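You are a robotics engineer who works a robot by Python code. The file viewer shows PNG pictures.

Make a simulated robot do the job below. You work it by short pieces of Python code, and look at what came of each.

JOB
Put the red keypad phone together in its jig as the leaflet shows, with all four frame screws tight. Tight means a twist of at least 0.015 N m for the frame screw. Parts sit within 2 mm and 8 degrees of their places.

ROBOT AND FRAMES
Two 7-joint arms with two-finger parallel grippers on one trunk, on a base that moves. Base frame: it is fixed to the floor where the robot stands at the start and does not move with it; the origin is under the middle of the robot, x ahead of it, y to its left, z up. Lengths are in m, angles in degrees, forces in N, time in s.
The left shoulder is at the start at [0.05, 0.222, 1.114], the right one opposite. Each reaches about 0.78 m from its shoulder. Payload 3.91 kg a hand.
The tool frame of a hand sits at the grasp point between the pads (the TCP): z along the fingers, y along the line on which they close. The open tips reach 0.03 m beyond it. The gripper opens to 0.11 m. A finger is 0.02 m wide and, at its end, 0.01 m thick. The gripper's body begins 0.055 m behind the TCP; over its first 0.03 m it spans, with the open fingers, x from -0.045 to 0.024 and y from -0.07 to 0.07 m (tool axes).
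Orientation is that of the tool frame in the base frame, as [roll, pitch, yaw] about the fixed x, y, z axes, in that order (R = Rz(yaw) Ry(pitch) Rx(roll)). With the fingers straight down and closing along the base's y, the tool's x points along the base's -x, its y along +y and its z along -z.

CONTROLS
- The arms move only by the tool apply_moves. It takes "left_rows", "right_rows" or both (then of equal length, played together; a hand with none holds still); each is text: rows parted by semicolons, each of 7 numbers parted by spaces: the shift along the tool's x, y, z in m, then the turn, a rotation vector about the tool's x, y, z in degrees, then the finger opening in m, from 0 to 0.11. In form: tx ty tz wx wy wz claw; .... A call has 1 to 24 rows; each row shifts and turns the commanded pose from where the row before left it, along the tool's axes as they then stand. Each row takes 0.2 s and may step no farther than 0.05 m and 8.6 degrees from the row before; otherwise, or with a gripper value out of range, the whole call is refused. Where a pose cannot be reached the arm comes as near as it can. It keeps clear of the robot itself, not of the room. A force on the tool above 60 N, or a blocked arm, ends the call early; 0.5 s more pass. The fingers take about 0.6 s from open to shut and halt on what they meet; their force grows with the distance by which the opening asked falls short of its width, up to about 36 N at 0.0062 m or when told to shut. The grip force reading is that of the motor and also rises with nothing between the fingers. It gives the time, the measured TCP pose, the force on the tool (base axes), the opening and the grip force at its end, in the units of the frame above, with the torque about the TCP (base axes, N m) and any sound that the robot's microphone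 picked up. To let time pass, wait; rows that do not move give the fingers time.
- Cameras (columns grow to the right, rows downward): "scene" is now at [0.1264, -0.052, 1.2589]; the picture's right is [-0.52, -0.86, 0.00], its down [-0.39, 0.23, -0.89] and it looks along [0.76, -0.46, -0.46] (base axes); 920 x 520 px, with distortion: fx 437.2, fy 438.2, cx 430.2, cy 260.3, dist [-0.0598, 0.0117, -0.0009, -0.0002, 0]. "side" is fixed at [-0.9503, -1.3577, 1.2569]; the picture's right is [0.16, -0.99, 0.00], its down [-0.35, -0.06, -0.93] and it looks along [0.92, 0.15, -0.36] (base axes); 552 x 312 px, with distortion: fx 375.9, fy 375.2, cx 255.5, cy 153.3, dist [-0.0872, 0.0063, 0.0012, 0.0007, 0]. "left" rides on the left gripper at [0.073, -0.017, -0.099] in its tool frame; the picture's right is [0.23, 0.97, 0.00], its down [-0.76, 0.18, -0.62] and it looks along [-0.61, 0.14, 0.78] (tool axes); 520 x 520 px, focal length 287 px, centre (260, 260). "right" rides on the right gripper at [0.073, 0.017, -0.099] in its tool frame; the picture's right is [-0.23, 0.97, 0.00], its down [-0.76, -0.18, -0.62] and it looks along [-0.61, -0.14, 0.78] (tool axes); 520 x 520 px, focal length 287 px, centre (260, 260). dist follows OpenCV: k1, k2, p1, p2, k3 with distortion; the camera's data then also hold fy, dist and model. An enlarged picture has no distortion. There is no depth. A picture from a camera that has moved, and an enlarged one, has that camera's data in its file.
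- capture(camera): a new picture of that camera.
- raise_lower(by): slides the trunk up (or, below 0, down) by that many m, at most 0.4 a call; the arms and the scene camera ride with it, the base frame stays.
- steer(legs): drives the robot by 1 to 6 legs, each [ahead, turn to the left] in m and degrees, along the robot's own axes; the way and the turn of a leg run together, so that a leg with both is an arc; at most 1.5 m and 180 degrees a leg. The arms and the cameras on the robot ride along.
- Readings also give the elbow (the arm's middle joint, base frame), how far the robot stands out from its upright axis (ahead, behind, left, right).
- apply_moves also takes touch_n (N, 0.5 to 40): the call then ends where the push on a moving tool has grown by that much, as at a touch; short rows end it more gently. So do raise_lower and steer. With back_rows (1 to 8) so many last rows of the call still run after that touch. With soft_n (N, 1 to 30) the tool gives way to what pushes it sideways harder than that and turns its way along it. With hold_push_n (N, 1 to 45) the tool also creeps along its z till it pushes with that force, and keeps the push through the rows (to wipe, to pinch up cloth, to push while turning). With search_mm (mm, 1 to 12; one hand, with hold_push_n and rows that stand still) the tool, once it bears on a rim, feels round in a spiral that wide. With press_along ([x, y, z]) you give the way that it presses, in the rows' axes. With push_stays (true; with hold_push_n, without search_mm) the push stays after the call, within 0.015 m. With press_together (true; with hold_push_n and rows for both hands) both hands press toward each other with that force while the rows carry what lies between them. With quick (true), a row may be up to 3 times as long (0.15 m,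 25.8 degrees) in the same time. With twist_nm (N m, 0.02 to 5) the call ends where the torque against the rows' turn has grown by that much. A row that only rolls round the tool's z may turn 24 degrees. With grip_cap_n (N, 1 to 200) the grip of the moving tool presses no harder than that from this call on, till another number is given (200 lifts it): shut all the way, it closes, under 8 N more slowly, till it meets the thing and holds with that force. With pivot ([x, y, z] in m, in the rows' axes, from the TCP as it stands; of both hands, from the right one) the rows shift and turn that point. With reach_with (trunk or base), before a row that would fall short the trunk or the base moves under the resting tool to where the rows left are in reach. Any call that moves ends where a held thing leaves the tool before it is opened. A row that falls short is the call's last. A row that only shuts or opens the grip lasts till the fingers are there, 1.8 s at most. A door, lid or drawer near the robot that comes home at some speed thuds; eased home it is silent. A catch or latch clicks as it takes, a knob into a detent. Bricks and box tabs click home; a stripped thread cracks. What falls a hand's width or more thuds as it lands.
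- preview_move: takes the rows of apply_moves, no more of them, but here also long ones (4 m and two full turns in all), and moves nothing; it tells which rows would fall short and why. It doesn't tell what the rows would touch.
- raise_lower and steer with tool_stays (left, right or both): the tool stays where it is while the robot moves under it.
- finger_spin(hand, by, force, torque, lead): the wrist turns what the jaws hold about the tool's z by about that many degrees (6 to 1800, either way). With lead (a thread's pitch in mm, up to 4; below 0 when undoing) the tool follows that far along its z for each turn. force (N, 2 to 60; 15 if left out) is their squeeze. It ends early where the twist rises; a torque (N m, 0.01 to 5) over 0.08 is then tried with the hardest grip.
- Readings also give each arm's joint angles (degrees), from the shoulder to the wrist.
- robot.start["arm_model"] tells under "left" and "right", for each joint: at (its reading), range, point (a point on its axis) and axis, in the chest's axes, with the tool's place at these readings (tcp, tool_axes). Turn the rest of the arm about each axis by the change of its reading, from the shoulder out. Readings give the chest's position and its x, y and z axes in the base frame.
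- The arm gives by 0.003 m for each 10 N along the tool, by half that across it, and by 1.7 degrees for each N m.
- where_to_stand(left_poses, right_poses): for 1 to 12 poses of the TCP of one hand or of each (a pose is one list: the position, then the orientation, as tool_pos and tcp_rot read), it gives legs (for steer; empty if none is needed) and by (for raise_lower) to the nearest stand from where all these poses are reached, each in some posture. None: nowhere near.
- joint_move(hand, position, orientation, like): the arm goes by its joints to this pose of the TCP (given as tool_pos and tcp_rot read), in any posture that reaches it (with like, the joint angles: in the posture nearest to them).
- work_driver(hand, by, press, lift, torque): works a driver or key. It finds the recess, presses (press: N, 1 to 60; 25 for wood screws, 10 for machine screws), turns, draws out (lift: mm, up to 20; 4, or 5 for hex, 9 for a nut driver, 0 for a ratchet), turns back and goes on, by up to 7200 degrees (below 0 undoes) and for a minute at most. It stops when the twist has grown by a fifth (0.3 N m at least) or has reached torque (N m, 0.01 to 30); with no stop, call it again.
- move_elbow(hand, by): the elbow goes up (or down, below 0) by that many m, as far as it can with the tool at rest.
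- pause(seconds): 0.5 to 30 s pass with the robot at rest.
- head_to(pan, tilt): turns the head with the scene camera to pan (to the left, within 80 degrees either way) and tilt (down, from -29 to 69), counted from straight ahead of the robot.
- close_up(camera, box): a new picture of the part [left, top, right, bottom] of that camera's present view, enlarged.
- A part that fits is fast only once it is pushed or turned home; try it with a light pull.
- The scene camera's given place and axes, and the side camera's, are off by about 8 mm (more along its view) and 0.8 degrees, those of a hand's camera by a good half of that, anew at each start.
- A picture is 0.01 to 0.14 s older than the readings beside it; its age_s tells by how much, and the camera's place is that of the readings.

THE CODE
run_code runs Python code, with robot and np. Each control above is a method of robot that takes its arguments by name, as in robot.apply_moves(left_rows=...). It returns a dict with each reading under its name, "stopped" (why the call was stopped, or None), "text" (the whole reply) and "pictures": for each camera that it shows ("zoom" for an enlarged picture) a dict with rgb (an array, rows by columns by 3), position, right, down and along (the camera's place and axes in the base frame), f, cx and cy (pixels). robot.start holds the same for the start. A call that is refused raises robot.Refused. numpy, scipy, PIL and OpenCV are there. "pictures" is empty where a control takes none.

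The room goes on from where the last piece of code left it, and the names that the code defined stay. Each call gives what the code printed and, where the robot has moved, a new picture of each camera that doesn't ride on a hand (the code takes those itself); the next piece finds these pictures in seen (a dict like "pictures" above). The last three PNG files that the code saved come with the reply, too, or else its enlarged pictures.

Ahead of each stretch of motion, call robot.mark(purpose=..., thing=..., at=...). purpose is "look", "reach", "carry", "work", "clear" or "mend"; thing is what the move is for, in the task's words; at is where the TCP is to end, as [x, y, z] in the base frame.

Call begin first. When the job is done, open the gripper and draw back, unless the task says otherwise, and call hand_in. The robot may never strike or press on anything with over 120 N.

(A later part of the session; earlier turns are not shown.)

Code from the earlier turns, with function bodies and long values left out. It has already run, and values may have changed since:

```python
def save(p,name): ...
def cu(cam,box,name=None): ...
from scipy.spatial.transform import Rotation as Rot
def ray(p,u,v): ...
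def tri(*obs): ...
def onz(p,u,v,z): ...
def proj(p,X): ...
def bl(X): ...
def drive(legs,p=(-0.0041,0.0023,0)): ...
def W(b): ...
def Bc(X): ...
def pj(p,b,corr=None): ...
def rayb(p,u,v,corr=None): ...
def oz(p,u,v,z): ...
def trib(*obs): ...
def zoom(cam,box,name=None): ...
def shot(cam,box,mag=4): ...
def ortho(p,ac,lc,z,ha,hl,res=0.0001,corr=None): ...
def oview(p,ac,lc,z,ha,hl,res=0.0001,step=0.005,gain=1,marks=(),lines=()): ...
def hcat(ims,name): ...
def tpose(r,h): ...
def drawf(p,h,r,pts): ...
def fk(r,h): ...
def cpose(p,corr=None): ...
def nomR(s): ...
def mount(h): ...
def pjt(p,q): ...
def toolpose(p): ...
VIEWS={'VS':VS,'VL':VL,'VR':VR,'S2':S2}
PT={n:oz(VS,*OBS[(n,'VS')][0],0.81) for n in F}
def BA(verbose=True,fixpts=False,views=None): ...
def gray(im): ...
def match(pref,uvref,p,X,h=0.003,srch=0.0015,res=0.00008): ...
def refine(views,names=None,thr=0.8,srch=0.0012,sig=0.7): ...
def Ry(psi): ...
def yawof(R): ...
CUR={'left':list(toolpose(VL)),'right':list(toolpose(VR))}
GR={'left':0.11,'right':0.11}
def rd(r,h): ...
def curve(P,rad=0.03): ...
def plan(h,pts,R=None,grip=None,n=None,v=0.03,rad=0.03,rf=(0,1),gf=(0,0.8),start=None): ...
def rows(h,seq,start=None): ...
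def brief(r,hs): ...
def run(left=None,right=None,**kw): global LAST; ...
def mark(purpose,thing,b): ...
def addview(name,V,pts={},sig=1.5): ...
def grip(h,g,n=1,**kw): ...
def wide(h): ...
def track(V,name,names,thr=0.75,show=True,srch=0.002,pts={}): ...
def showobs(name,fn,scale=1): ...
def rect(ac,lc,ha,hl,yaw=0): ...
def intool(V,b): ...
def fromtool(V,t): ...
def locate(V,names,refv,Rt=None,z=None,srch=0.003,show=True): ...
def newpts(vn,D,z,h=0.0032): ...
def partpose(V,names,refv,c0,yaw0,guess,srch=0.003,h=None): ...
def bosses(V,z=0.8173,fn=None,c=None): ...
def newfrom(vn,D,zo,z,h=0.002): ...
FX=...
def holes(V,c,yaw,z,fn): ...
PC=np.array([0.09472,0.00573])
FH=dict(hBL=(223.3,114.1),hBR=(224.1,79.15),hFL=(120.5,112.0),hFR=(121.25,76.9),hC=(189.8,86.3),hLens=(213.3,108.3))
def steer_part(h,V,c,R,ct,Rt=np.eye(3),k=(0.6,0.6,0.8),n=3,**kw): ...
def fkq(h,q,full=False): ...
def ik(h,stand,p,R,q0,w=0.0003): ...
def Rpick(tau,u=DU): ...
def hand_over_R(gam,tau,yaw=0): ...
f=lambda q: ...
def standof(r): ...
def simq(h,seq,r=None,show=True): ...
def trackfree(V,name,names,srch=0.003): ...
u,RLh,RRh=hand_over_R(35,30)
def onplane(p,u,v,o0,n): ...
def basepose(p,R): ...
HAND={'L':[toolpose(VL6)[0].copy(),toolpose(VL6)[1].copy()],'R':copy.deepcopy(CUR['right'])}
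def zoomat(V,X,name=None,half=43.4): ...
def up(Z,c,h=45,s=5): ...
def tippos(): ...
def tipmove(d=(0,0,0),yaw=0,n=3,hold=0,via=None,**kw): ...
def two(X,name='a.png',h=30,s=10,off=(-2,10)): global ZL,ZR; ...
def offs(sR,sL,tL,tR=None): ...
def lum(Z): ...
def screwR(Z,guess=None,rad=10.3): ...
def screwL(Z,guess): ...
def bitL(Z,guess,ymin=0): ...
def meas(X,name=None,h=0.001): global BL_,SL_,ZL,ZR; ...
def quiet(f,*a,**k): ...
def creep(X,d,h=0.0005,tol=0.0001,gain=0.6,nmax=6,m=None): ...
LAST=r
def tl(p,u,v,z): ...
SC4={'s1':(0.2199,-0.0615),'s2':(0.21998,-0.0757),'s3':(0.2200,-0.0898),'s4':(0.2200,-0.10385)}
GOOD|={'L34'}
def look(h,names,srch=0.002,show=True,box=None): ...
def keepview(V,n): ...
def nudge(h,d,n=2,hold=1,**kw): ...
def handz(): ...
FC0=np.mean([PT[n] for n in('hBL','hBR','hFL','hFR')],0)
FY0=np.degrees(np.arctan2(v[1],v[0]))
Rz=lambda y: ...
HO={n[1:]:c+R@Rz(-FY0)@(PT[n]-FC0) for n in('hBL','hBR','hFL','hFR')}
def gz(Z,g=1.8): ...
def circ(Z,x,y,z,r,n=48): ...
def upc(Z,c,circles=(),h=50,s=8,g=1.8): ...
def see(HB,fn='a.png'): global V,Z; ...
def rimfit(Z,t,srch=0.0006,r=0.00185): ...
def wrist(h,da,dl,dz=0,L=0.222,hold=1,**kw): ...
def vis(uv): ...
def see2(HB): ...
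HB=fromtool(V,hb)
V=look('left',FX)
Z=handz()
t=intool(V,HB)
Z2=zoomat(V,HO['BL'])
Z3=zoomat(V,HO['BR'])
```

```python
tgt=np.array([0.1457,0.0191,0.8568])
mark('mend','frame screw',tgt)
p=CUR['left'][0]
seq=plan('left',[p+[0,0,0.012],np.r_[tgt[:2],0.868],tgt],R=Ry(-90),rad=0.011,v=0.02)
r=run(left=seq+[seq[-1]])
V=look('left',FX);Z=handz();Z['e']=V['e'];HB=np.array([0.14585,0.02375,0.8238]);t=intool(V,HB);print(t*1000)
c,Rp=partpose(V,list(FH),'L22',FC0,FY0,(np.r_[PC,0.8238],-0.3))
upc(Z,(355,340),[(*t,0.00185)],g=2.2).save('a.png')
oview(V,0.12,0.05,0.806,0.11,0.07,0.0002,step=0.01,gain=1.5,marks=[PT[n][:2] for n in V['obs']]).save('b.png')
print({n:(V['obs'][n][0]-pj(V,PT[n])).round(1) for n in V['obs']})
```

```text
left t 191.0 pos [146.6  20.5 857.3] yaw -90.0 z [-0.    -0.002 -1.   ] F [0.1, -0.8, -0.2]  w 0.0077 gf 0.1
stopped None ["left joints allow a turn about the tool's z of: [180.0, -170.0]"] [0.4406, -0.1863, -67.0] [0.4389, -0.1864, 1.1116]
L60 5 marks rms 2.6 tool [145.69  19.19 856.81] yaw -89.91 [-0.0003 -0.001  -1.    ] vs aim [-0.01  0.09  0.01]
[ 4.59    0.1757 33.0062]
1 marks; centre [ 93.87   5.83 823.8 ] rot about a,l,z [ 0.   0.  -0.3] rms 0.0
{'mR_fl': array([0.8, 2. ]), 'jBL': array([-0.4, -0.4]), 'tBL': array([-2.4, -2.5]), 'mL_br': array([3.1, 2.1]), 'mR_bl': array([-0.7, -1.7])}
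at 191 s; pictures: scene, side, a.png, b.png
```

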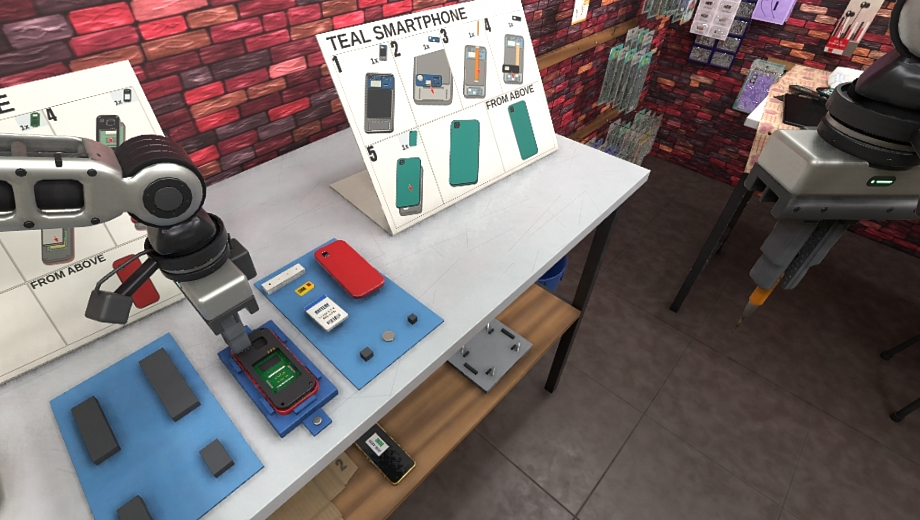

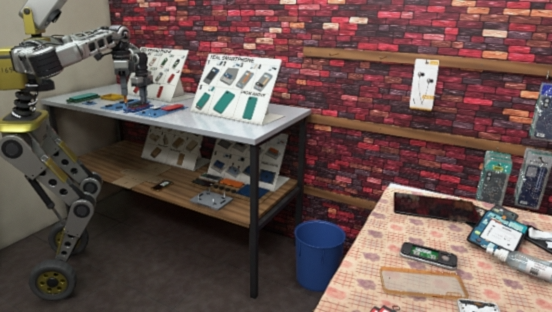

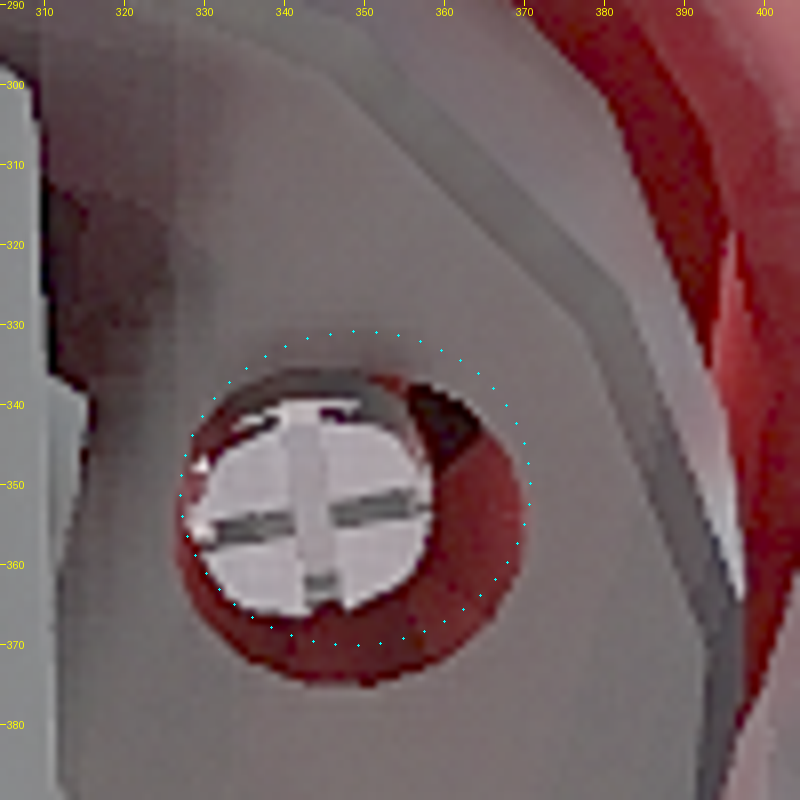

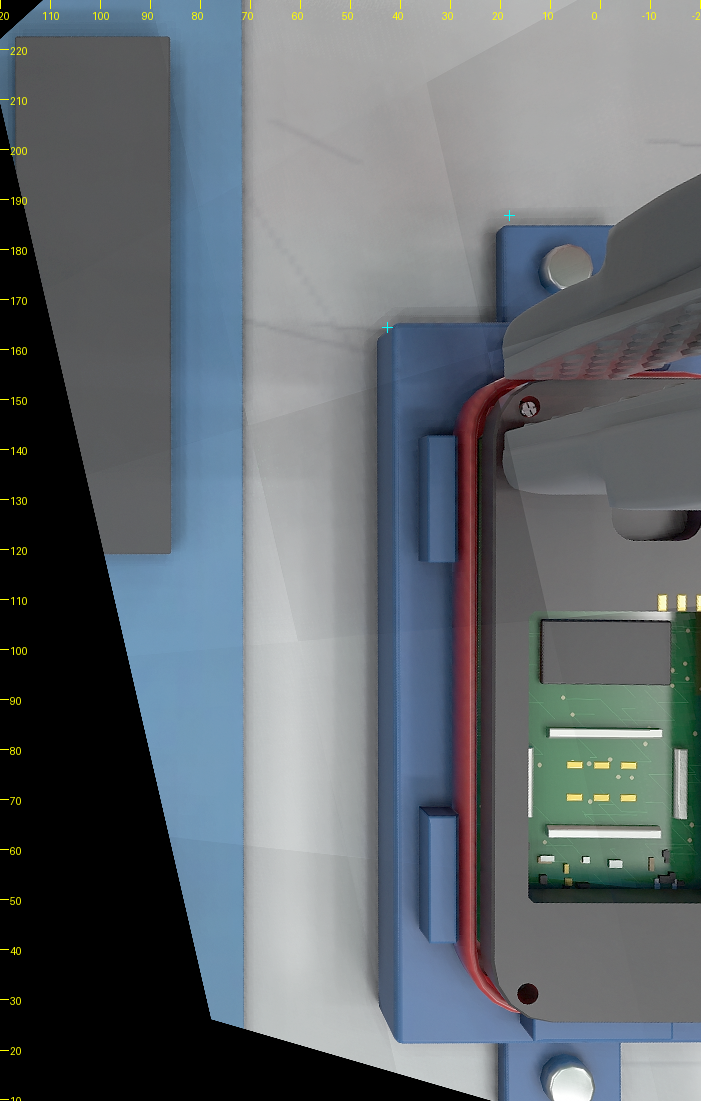

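```python
r=nudge('left',(-0.0003,-0.0002,-0.0024),n=2,hold=2)
V=look('left',FX);Z=handz();Z['e']=V['e'];t=intool(V,HB);print(t*1000)
upc(Z,(355,350),[(*t,0.00185),(0.0055,0.0001,0.0304,0.0013)],g=2.2).save('a.png')
```

```text
left t 191.8 pos [146.1  19.6 855. ] yaw -89.9 z [ 0.    -0.002 -1.   ] F [0.3, -0.1, -0.2] [0.0, -0.14, 0.33] w 0.0077 gf 0.1
stopped None ["left joints allow a turn about the tool's z of: [180.0, -170.0]"] [0.4407, -0.1863, -67.0] [0.439, -0.1864, 1.1116]
L61 5 marks rms 2.5 tool [144.92  18.74 854.64] yaw -89.91 [ 0.0009 -0.0025 -1.    ] vs aim [-0.48 -0.16  0.24]
[ 5.0821  0.9071 30.8288]
at 192 s; pictures: scene, side, a.png
```

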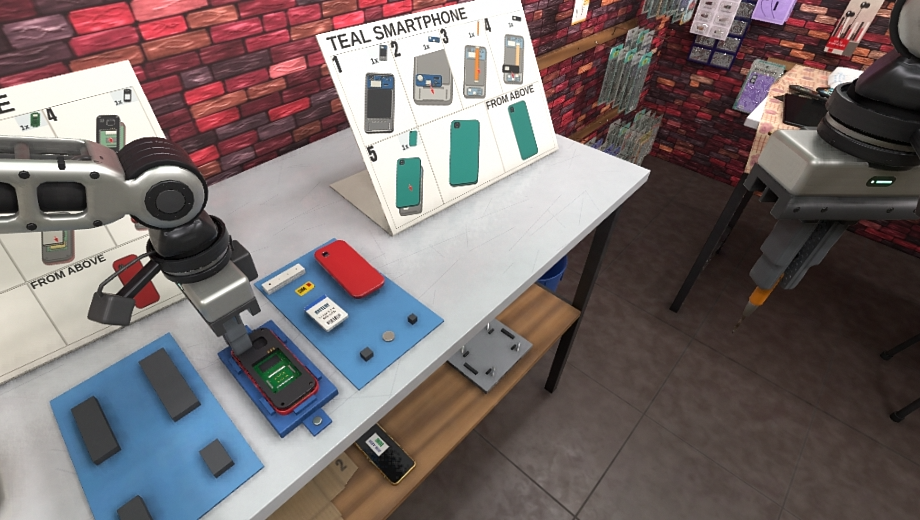

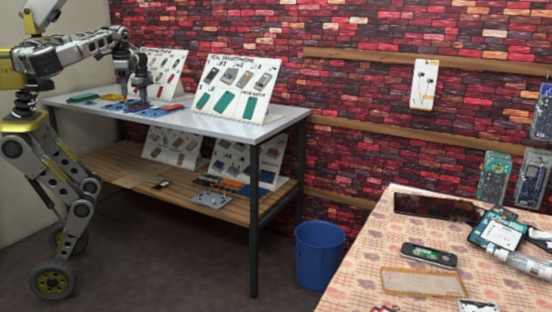

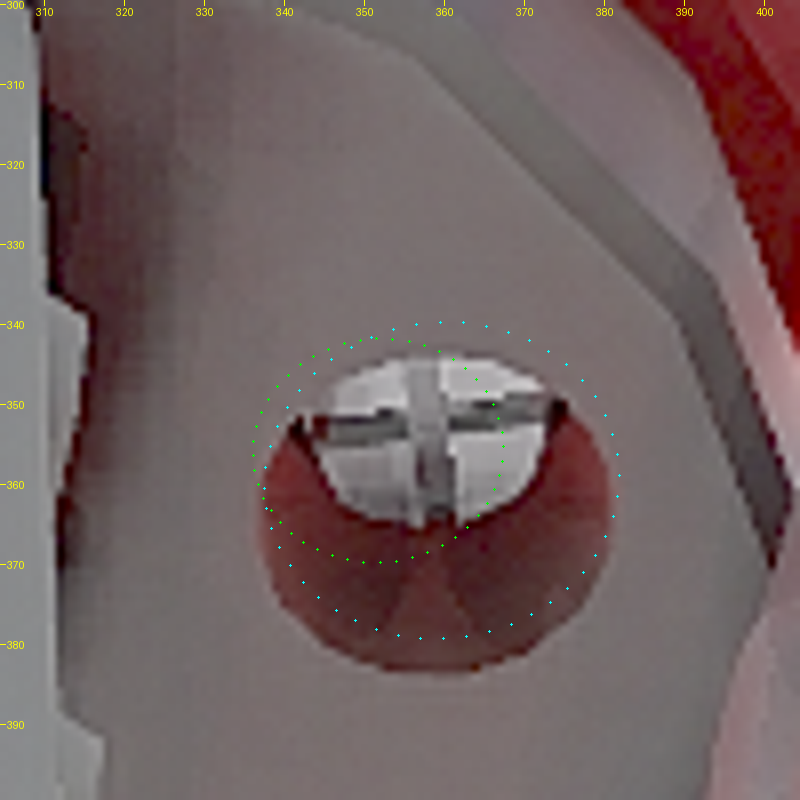

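```python
s=SC4['s1']
tgt=np.array([s[0]+0.0003,s[1]-0.0057,0.8425])
mark('reach','frame screw',tgt)
p=CUR['left'][0]
seq=plan('left',[p+[0,0,0.014],np.r_[tgt[:2],0.868],tgt],R=Ry(-90),rad=0.015,v=0.022)
r=run(left=seq+[seq[-1]])
V=look('left',FX);Z=handz();Z['e']=V['e'];t=intool(V,np.r_[s[:2],0.81085]);print(t*1000)
upc(Z,(355,340),[(*t,0.0013)],g=1.2).save('a.png')
```

```text
left t 194.1 pos [220.8 -67.1 843.2] yaw -90.0 z [-0.    -0.002 -1.   ] F [0.6, 0.4, 0.4]  w 0.0077 gf 0.1
stopped None ["left joints allow a turn about the tool's z of: [160.0, -190.0]"] [0.4407, -0.1863, -67.0] [0.439, -0.1857, 1.116]
L62 7 marks rms 2.0 tool [219.27 -67.4  842.32] yaw -89.84 [ 0.0021  0.0001 -1.    ] vs aim [-0.93 -0.2  -0.18]
[ 5.8934  0.5815 31.4736]
at 194 s; pictures: scene, side, a.png
```

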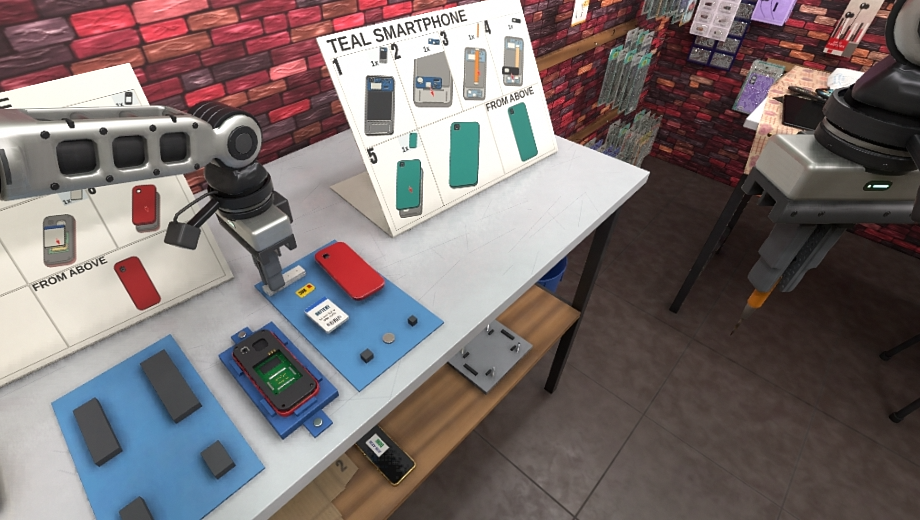

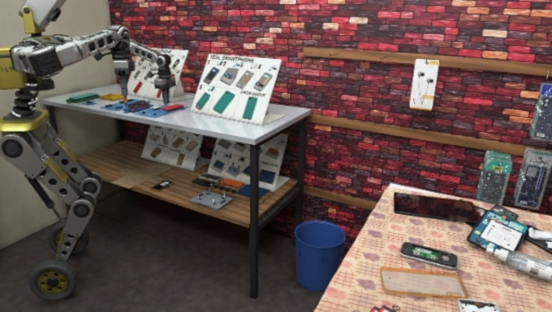

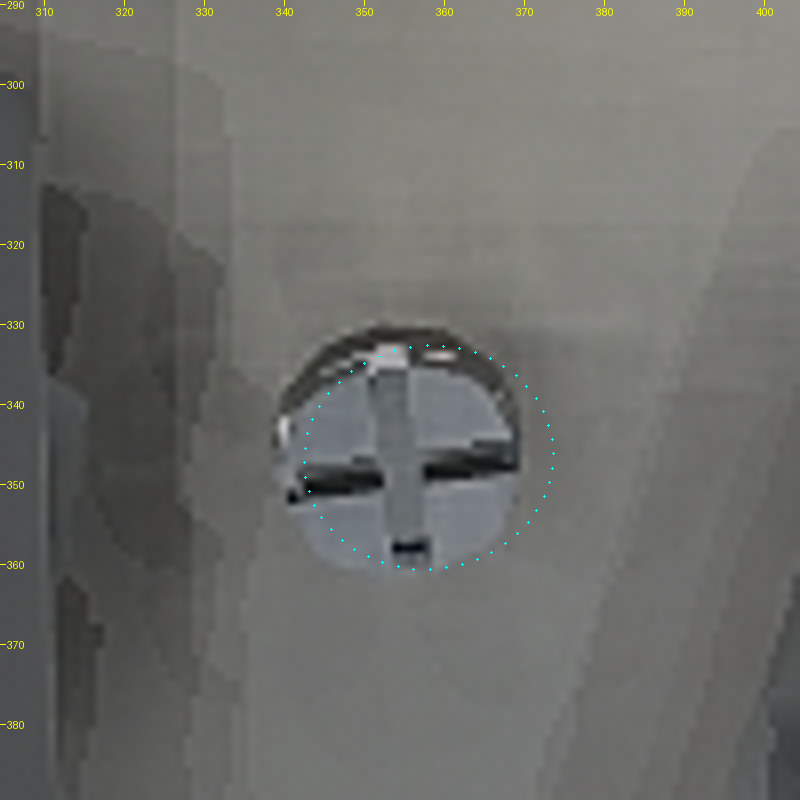

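```python
r=nudge('left',(0.0001,0.0,-0.0021),n=2,hold=2)
Z=handz()
upc(Z,(355,345),[(0.0055,0.0001,0.03027,0.0013)],g=1.2).save('a.png')
```

```text
left t 195.0 pos [221.9 -67.  842.1] yaw -90.0 z [ 0.002 -0.002 -1.   ] F [-0.1, 0.3, 3.0] [-0.14, 0.06, 2.13] w 0.0077 gf 0.1
stopped None ["left joints allow a turn about the tool's z of: [160.0, -190.0]"] [0.4407, -0.1863, -67.0] [0.4389, -0.1855, 1.1161]
at 195 s; pictures: scene, side, a.png
```

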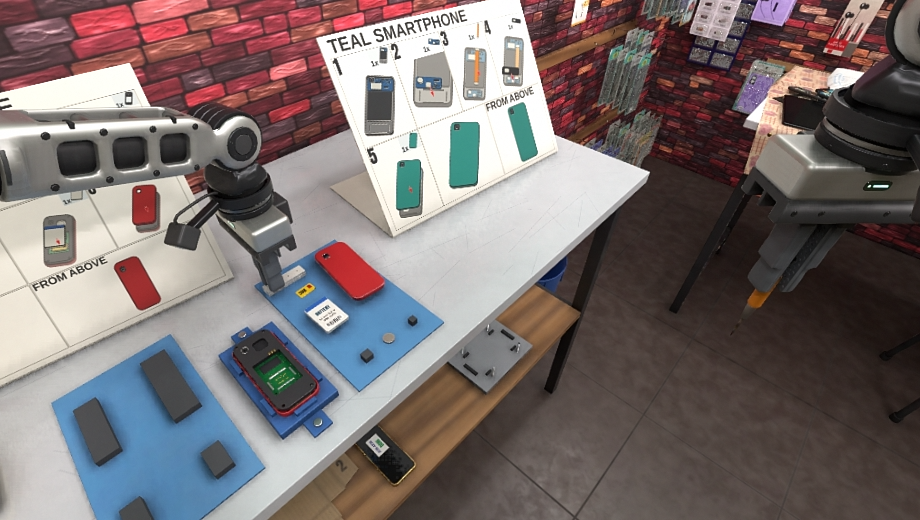

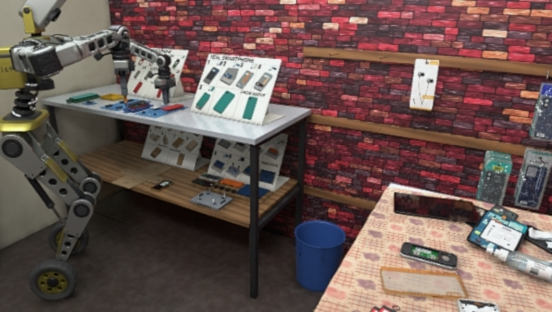

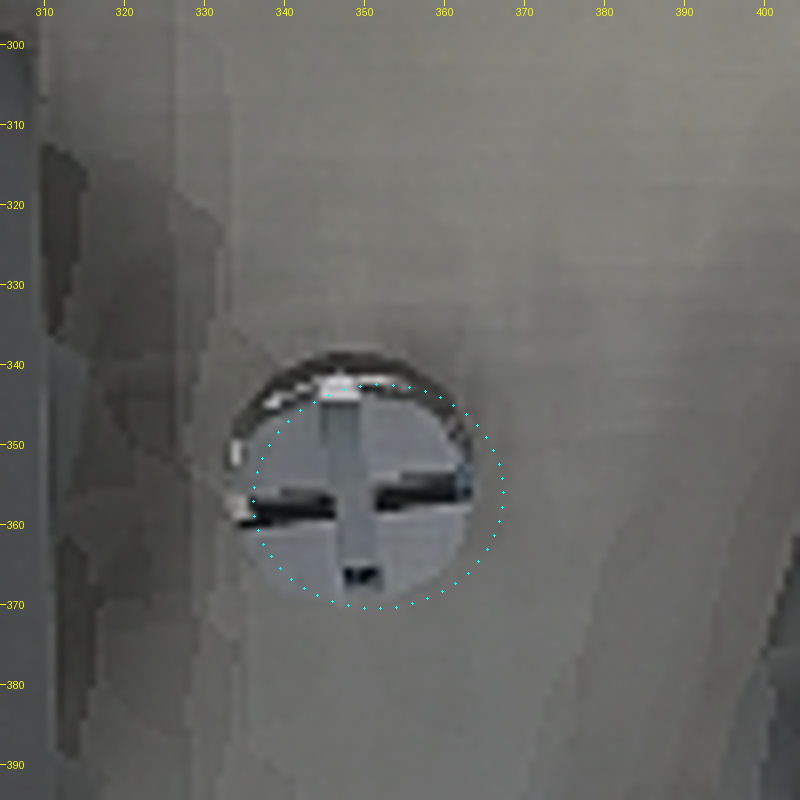

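```python
r=grip('left',0.0008,n=2,grip_cap_n=7)
Z0=handz()
assert 0.0012<r['left_grip_width']<0.0028
HB=np.array([0.0428,0.0243,0.8238])
tgt=np.array([HB[0]+0.0006,HB[1]-0.0053,0.8605])
p=CUR['left'][0]
s1=plan('left',[p+[0,0,0.006]],n=2)
s2=plan('left',[p+[0,0,0.03],np.r_[tgt[:2],0.874],tgt],rad=0.018,v=0.026,start=s1[-1][:2])
mark('carry','frame screw',np.r_[tgt[:2],0.855])
r=run(left=s1+s2+[s2[-1]])
V=look('left',FX);Z=handz();Z['e']=V['e'];t=intool(V,HB);print(t*1000)
c,Rp=partpose(V,list(FH),'L22',FC0,FY0,(np.r_[PC,0.8238],-0.3))
upc(Z,(355,330),[(*t,0.00185),(0.0055,0.0001,0.0339,0.0007),(0.0055,0.0001,0.03027,0.0013)]).save('a.png')
```

```text
left t 195.8 pos [221.7 -67.  842.1] yaw -90.0 z [-0.    -0.002 -1.   ] F [0.0, 0.4, 2.7] [-0.08, 0.18, 2.64] w 0.0017 gf 9.2
stopped None ["left joints allow a turn about the tool's z of: [160.0, -190.0]"] [0.4407, -0.1863, -67.0] [0.4389, -0.1855, 1.116]
left t 198.6 pos [ 44.6  19.8 861.6] yaw -89.9 z [ 0.002 -0.002 -1.   ] F [0.5, 0.3, -1.0]  w 0.0017 gf 9.3
stopped None ["left joints allow a turn about the tool's z of: [200.0, -140.0]"] [0.4407, -0.1863, -67.0] [0.439, -0.1857, 1.1163]
L63 9 marks rms 1.8 tool [ 43.18  18.64 861.01] yaw -89.81 [ 0.0006 -0.0021 -1.    ] vs aim [-0.22 -0.36  0.51]
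[ 5.7343 -0.3795 37.1999]
4 marks; centre [ 93.89   6.63 824.16] rot about a,l,z [ 0.36 -0.09 -0.13] rms 0.06
at 199 s; pictures: scene, side, a.png
```

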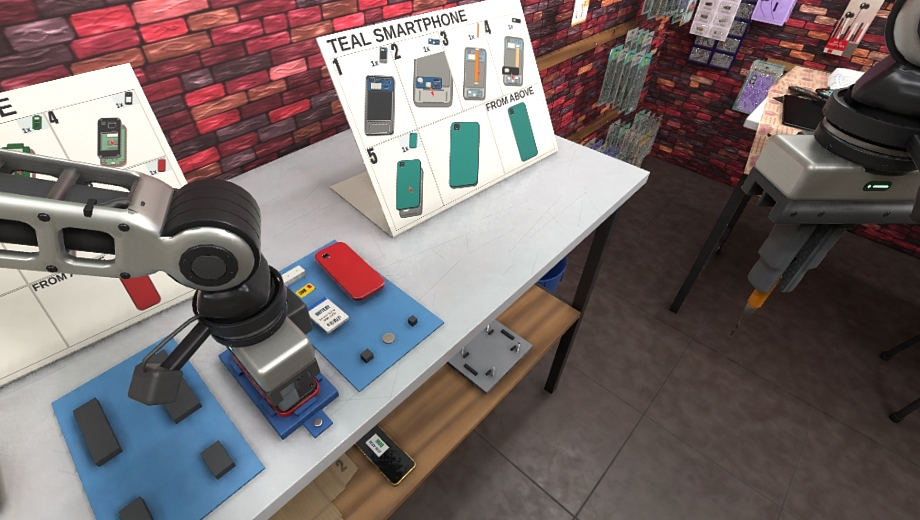

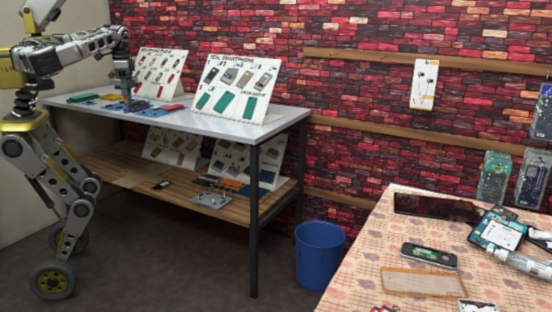

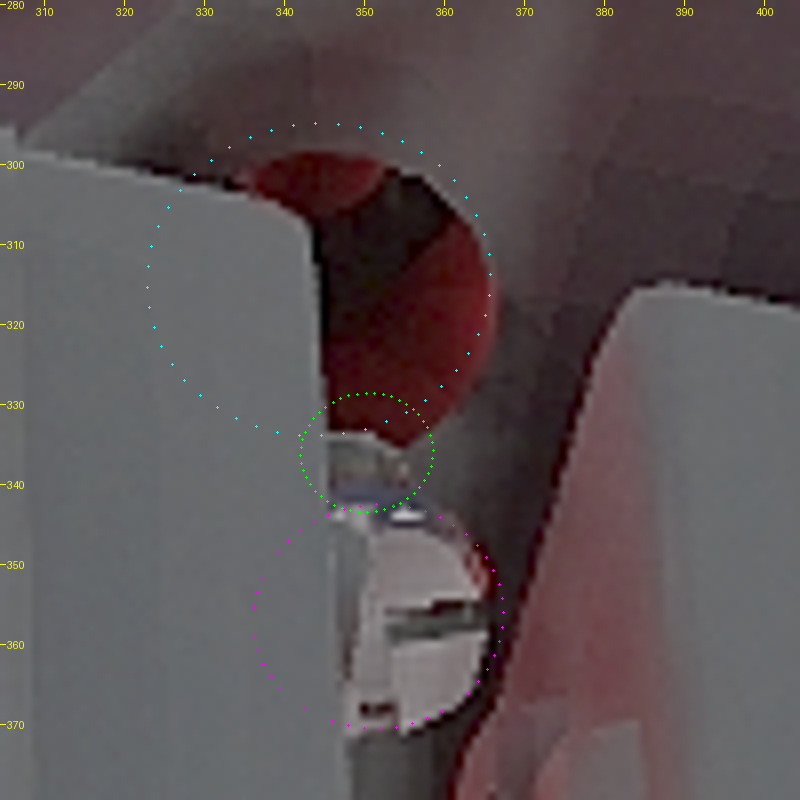

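```python
SH=tl(Z,348.7,340.3,0.0339)[:2];SV=(-1.5,6)
hb=tl(Z,345.2,317.8,t[2]);HB=fromtool(V,hb);print(SH*1000,hb*1000,HB*1000)
p=CUR['left'][0];aim=np.array([p[0]-0.0002,p[1]+0.00035,0.8548])
seq=plan('left',[aim],n=3)
r=run(left=seq+[seq[-1]]*2)
t,t3=see2(HB)
```

```text
[5.0876 0.0577] [ 5.4571 -0.2353 37.1999] [ 42.9451  24.0233 823.8007]
left t 199.7 pos [ 44.9  19.8 854.3] yaw -90.0 z [-0.    -0.002 -1.   ] F [0.4, -0.9, 0.5] [-0.38, 0.05, -0.13] w 0.0017 gf 9.6
stopped None ["left joints allow a turn about the tool's z of: [200.0, -140.0]"] [0.4407, -0.1863, -67.0] [0.439, -0.1857, 1.1162]
L64 9 marks rms 1.9 tool [ 43.4   18.65 854.72] yaw -89.83 [-0.0008 -0.0013 -1.    ] vs aim [ 0.2  -0.7  -0.08]
hole in tool [ 5.42 -0.41 30.91] off (a,l) [-0.47  0.33]
fit [ 5.3  -0.35 31.2 ] 0.45 off (a,l) [-0.41  0.21]
at 200 s; pictures: scene, side, a.png
```

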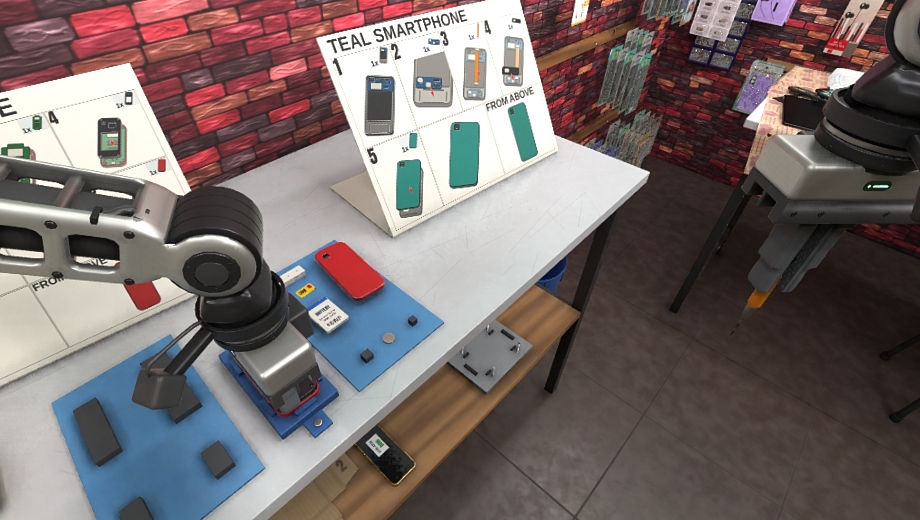

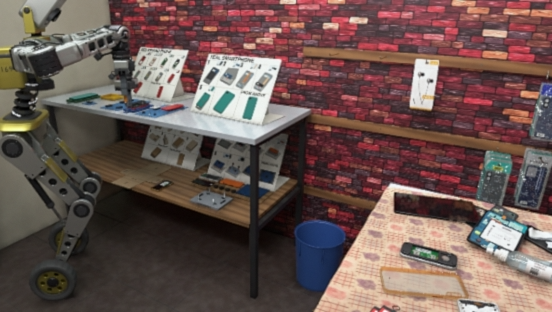

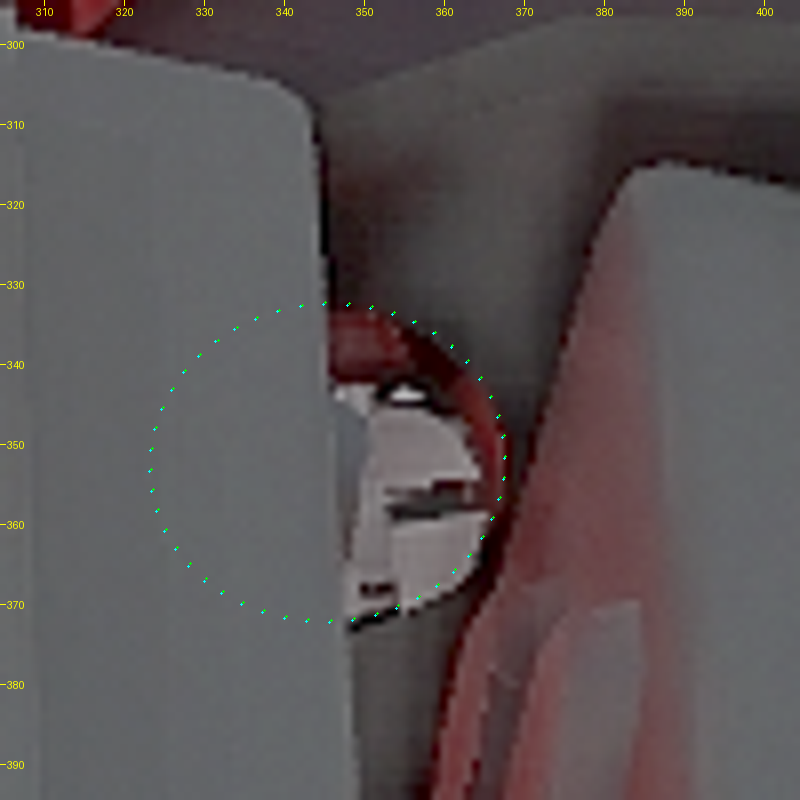

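```python
p,R=CUR['left']
r=run(left=[(p+[-0.00005,0.00005,0],Ry(-87),GR['left'])]*2)
t,t3=see2(HB)
```

```text
left t 200.2 pos [ 44.9  19.8 854.4] yaw -87.0 z [ 0.002 -0.002 -1.   ] F [-0.9, -0.4, -0.4]  w 0.0017 gf 9.2
stopped None ["left joints allow a turn about the tool's z of: [200.0, -140.0]"] [0.4407, -0.1863, -67.0] [0.4391, -0.1857, 1.1162]
L65 8 marks rms 2.0 tool [ 43.35  18.55 854.78] yaw -86.76 [-0.0002 -0.0007 -1.    ] vs aim [ 0.2  -0.85 -0.02]
hole in tool [ 5.5  -0.08 30.97] off (a,l) [-0.14  0.42]
fit [ 5.47 -0.29 31.2 ] 0.56 off (a,l) [-0.35  0.39]
at 200 s; pictures: scene, side, a.png
```

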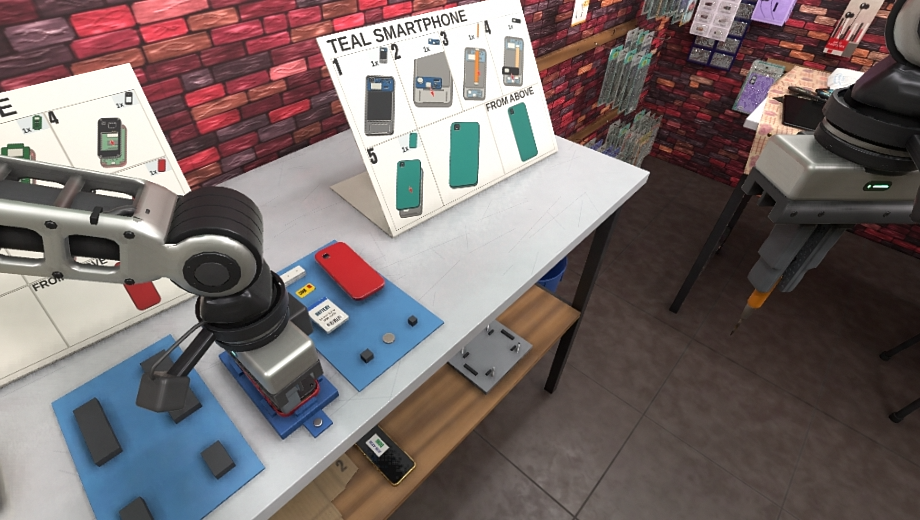

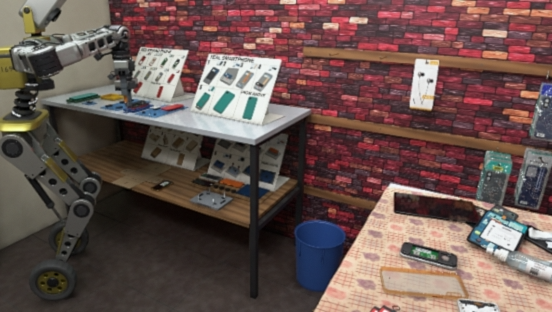

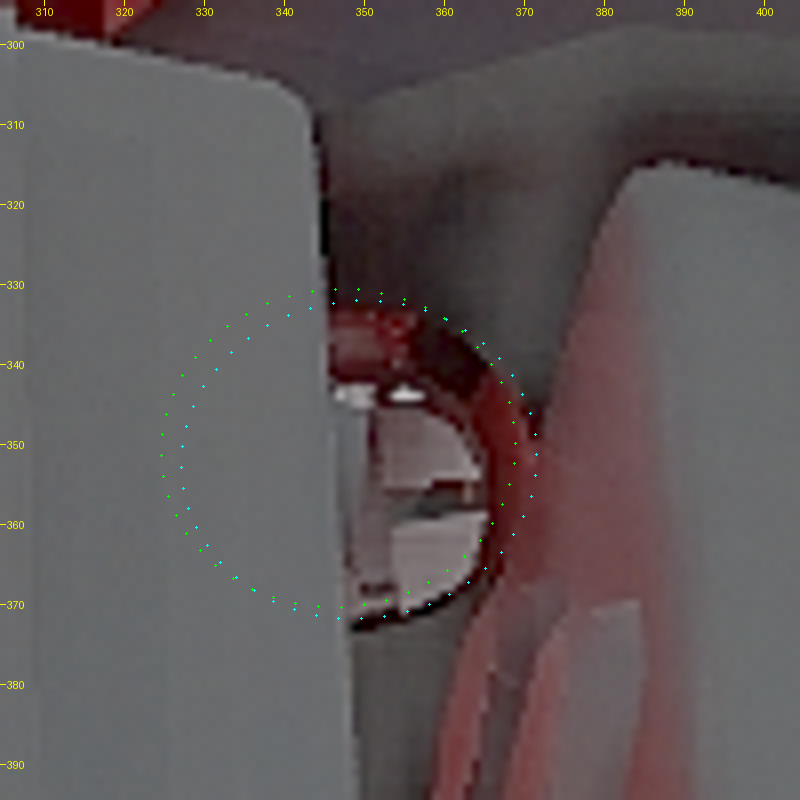

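```python
mark('clear','frame screw',CUR['left'][0])
r=grip('left',0.008,n=1)
V=look('left',FX);Z=handz();Z['e']=V['e'];t=intool(V,HB)
upc(Z,(355,345),[(*t,0.00185)],g=2.2).save('a.png')
```

```text
left t 200.8 pos [ 44.9  19.8 854.4] yaw -87.0 z [ 0.002 -0.002 -1.   ] F [-0.5, 0.3, 0.7] [0.02, -0.1, 0.09] w 0.0075 gf 0.0
stopped None ["left joints allow a turn about the tool's z of: [200.0, -140.0]"] [0.4407, -0.1863, -67.0] [0.4391, -0.1857, 1.1162]
L66 8 marks rms 1.9 tool [ 43.4   18.6  854.75] yaw -86.74 [-0.0001 -0.0006 -1.    ] vs aim [ 0.25 -0.8  -0.05]
at 201 s; pictures: scene, side, a.png
```

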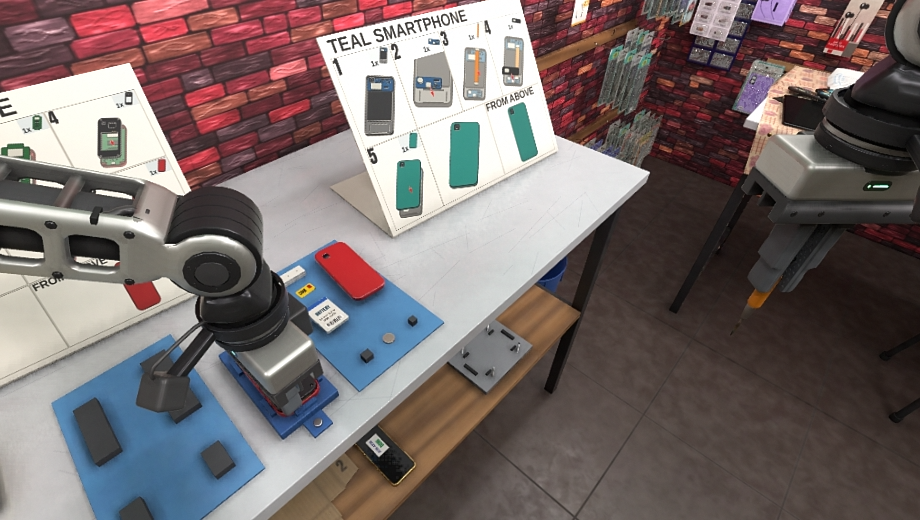

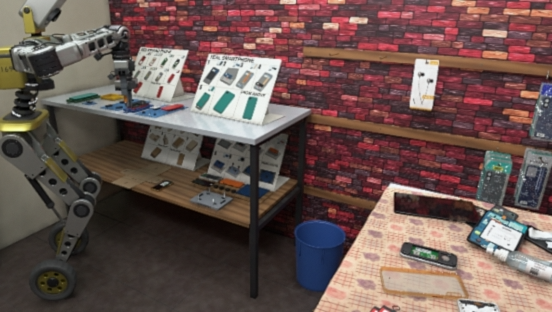

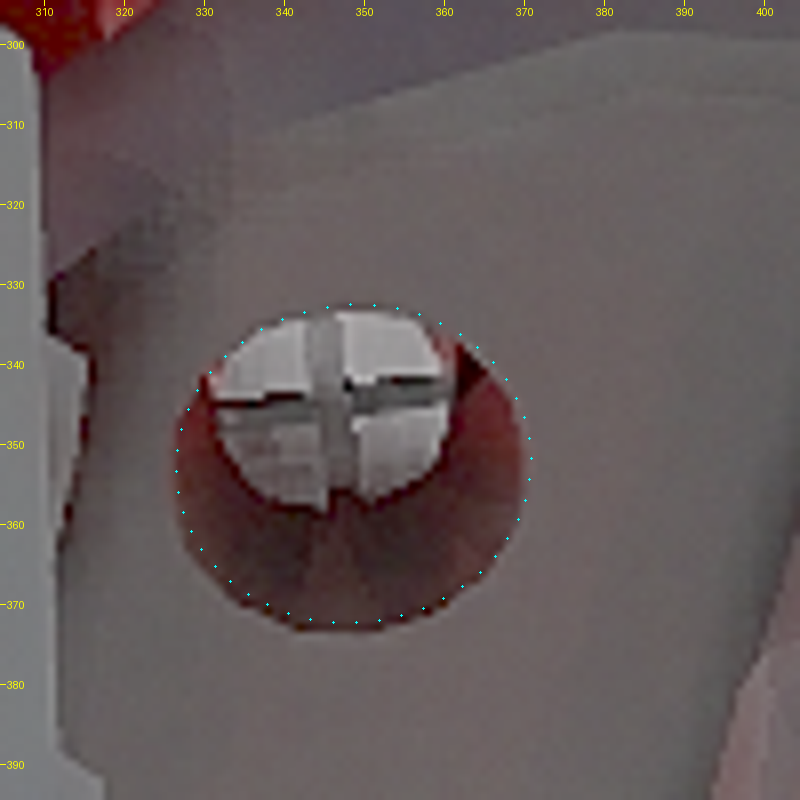

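```python
print(RLh.round(3),HAND,standof(LAST))
S=standof(LAST);print(LAST['robot x, y, heading'])
bxy=Bc(np.r_[LAST['robot x, y, heading'][:2],0]);print(bxy)
Rt=Rot.from_euler('z',-45.5,degrees=True).as_matrix()
OBSP=np.array([0.11,0.21,0.935])
tgt=bxy+Rt@(OBSP-bxy);Rtg=Rt@RLh;print(tgt)
p=CUR['left'][0]
seq=plan('left',[p+[0,0,0.06],tgt+[0,0.03,0.01],tgt],R=Rtg,grip=0.03,rad=0.04,rf=(0.2,1),gf=(0.2,0.8))
print(len(seq));o=simq('left',seq)
print(robot.preview_move(left_rows=rows('left',seq))['text'])
```

```text
[[ 0.     1.     0.   ]
 [ 0.423  0.    -0.906]
 [-0.906  0.    -0.423]] {'L': [array([0.0881, 0.088 , 0.9604]), array([[-0.0003,  1.    ,  0.0012],
       [ 0.4247,  0.0012, -0.9054],
       [-0.9054,  0.0002, -0.4247]])], 'R': [array([0.0883, 0.0266, 0.9721]), array([[-1.    , -0.0022, -0.0066],
       [-0.0067,  0.5619,  0.8272],
       [ 0.0018,  0.8272, -0.5619]])]} (np.float64(-0.3271800005149629), np.float64(0.17353889265242214), np.float64(1.1162), np.float64(-45.517961673692255))
[0.4407, -0.1863, -67.0]
[-0.3255  0.1736  0.    ]
[ 0.0057 -0.1115  0.935 ]
20
0.0 [ 104.   42. -120.  119.   89.  -67.   33.] elbow [0.159 0.259 1.163] wrist [0.043 0.019 1.05 ]
0.0 [ 106.   42. -119.  119.   92.  -69.   33.] elbow [0.158 0.263 1.17 ] wrist [0.043 0.019 1.065]
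0.0 [ 108.   43. -117.  120.   94.  -70.   32.] elbow [0.157 0.267 1.178] wrist [0.043 0.019 1.084]
0.0 [ 108.   48. -115.  122.   94.  -65.   23.] elbow [0.159 0.295 1.175] wrist [0.052 0.037 1.099]
0.0 [ 106.   52. -112.  123.   95.  -57.   14.] elbow [0.16  0.31  1.165] wrist [0.062 0.046 1.102]
0.0 [ 102.   53. -109.  122.   98.  -49.    2.] elbow [0.162 0.318 1.151] wrist [0.073 0.049 1.095]
0.0 [  97.   54. -105.  119.  104.  -42.  -12.] elbow [0.163 0.32  1.134] wrist [0.086 0.047 1.082]
0.0 [ 89.  54. -99. 115. 112. -37. -29.] elbow [0.164 0.316 1.111] wrist [0.099 0.039 1.065]
0.0 [ 81.  52. -92. 110. 122. -37. -47.] elbow [0.162 0.308 1.083] wrist [0.112 0.027 1.045]
0.0 [ 73.  49. -86. 104. 129. -39. -61.] elbow [0.159 0.299 1.056] wrist [0.124 0.014 1.024]
0.0 [ 70.  48. -83. 102. 132. -40. -66.] elbow [0.156 0.295 1.046] wrist [0.129 0.009 1.015]
every row is in reach
at 201 s; pictures: scene, side
```

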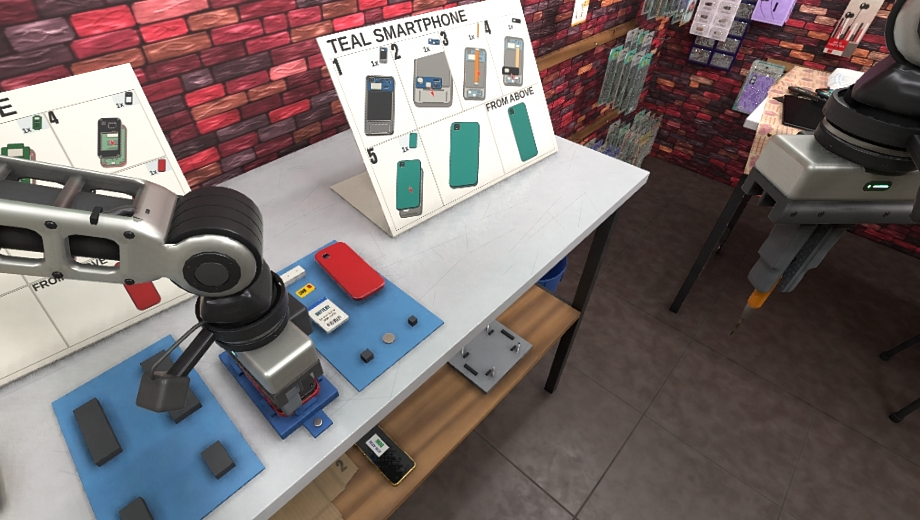

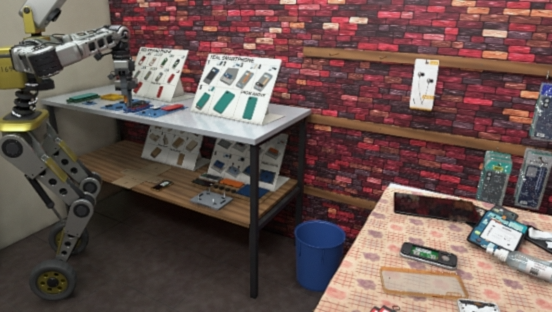

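```python
mark('clear','frame screw',tgt)
r=run(left=seq,grip_cap_n=25)
mark('carry','screwdriver',(0.07,-0.12,1.0))
r=robot.steer(legs=[[0,45.5]]);LAST=r
for h in('left','right'):CUR[h]=list(rd(r,h))
brief(r,['left','right']);print(standof(r),r['left_elbow'] if 'left_elbow' in r else [k for k in r])
print(r['right_joint angles'])
```

```text
left t 205.3 pos [   7.3 -111.1  936. ] yaw -135.5 z [-0.647 -0.639 -0.416] F [0.3, -0.3, 0.6]  w 0.0296 gf 0.0
stopped None ["left joints allow a turn about the tool's z of: [120.0, -260.0]"] [0.4407, -0.1863, -67.0] [0.4386, -0.1857, 1.1126]
left t 207.8 pos [110.4 211.1 936.1] yaw -90.0 z [ 0.    -0.909 -0.416] F [-0.1, 0.4, 0.1]  w 0.0296 gf 0.0
right t 207.8 pos [  72.  -121.7  999.3] yaw 0.2 z [-0.005  0.002 -1.   ] F [-0.9, 0.8, 0.2]  w 0.0105 gf 36.5
stopped None [] [0.4404, -0.1891, -21.8] [0.4384, -0.186, 1.1126]
(np.float64(-0.3277215103472243), np.float64(0.1730033862551082), np.float64(1.1126), np.float64(-0.3179616736922526)) [0.8301, 0.1229, 1.0497]
[91.9, 64.5, -77.5, 110.6, 96.2, -103.2, 46.3]
at 208 s; pictures: scene, side
```

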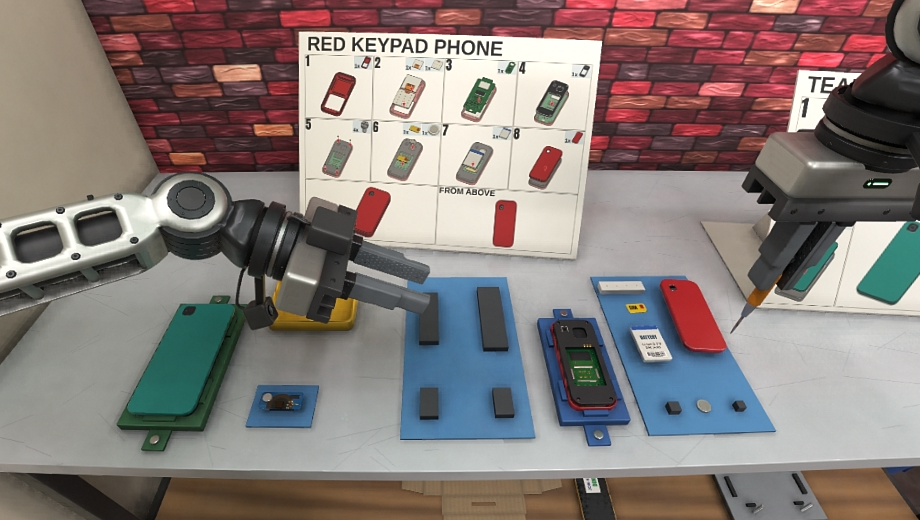

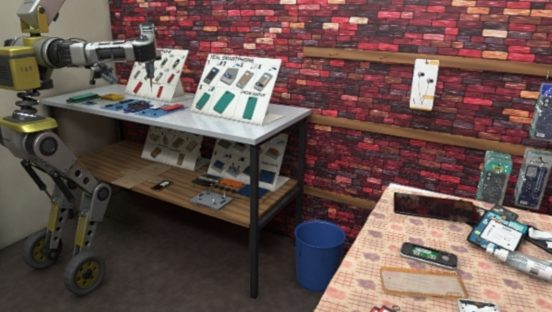

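```python
CUR['right']=[CUR['right'][0],CUR['right'][1]]
VR=look('right',FX,srch=0.004);save(VR,'a.png')
VL=look('left',FX,srch=0.004,box=[60,60,460,400]);save(VL,'b.png')
print([k for k in VIEWS if k in GOOD])
```

```text
R67 13 marks rms 0.8 tool [  71.65 -120.34  999.36] yaw 0.23 [-0.0089  0.003  -1.    ] vs aim [-0.32  1.35  0.06]
L68 1 marks rms 0.2 tool [108.59 210.91 936.64] yaw -89.86 [ 0.0022 -0.908  -0.419 ] vs aim [-1.78 -0.17  0.54]
['VS', 'VL', 'L1', 'L4', 'L8', 'L9', 'L11', 'L14', 'L16', 'L18', 'L21', 'VS2', 'VS3', 'R4', 'L34']
at 208 s; pictures: b.png
```

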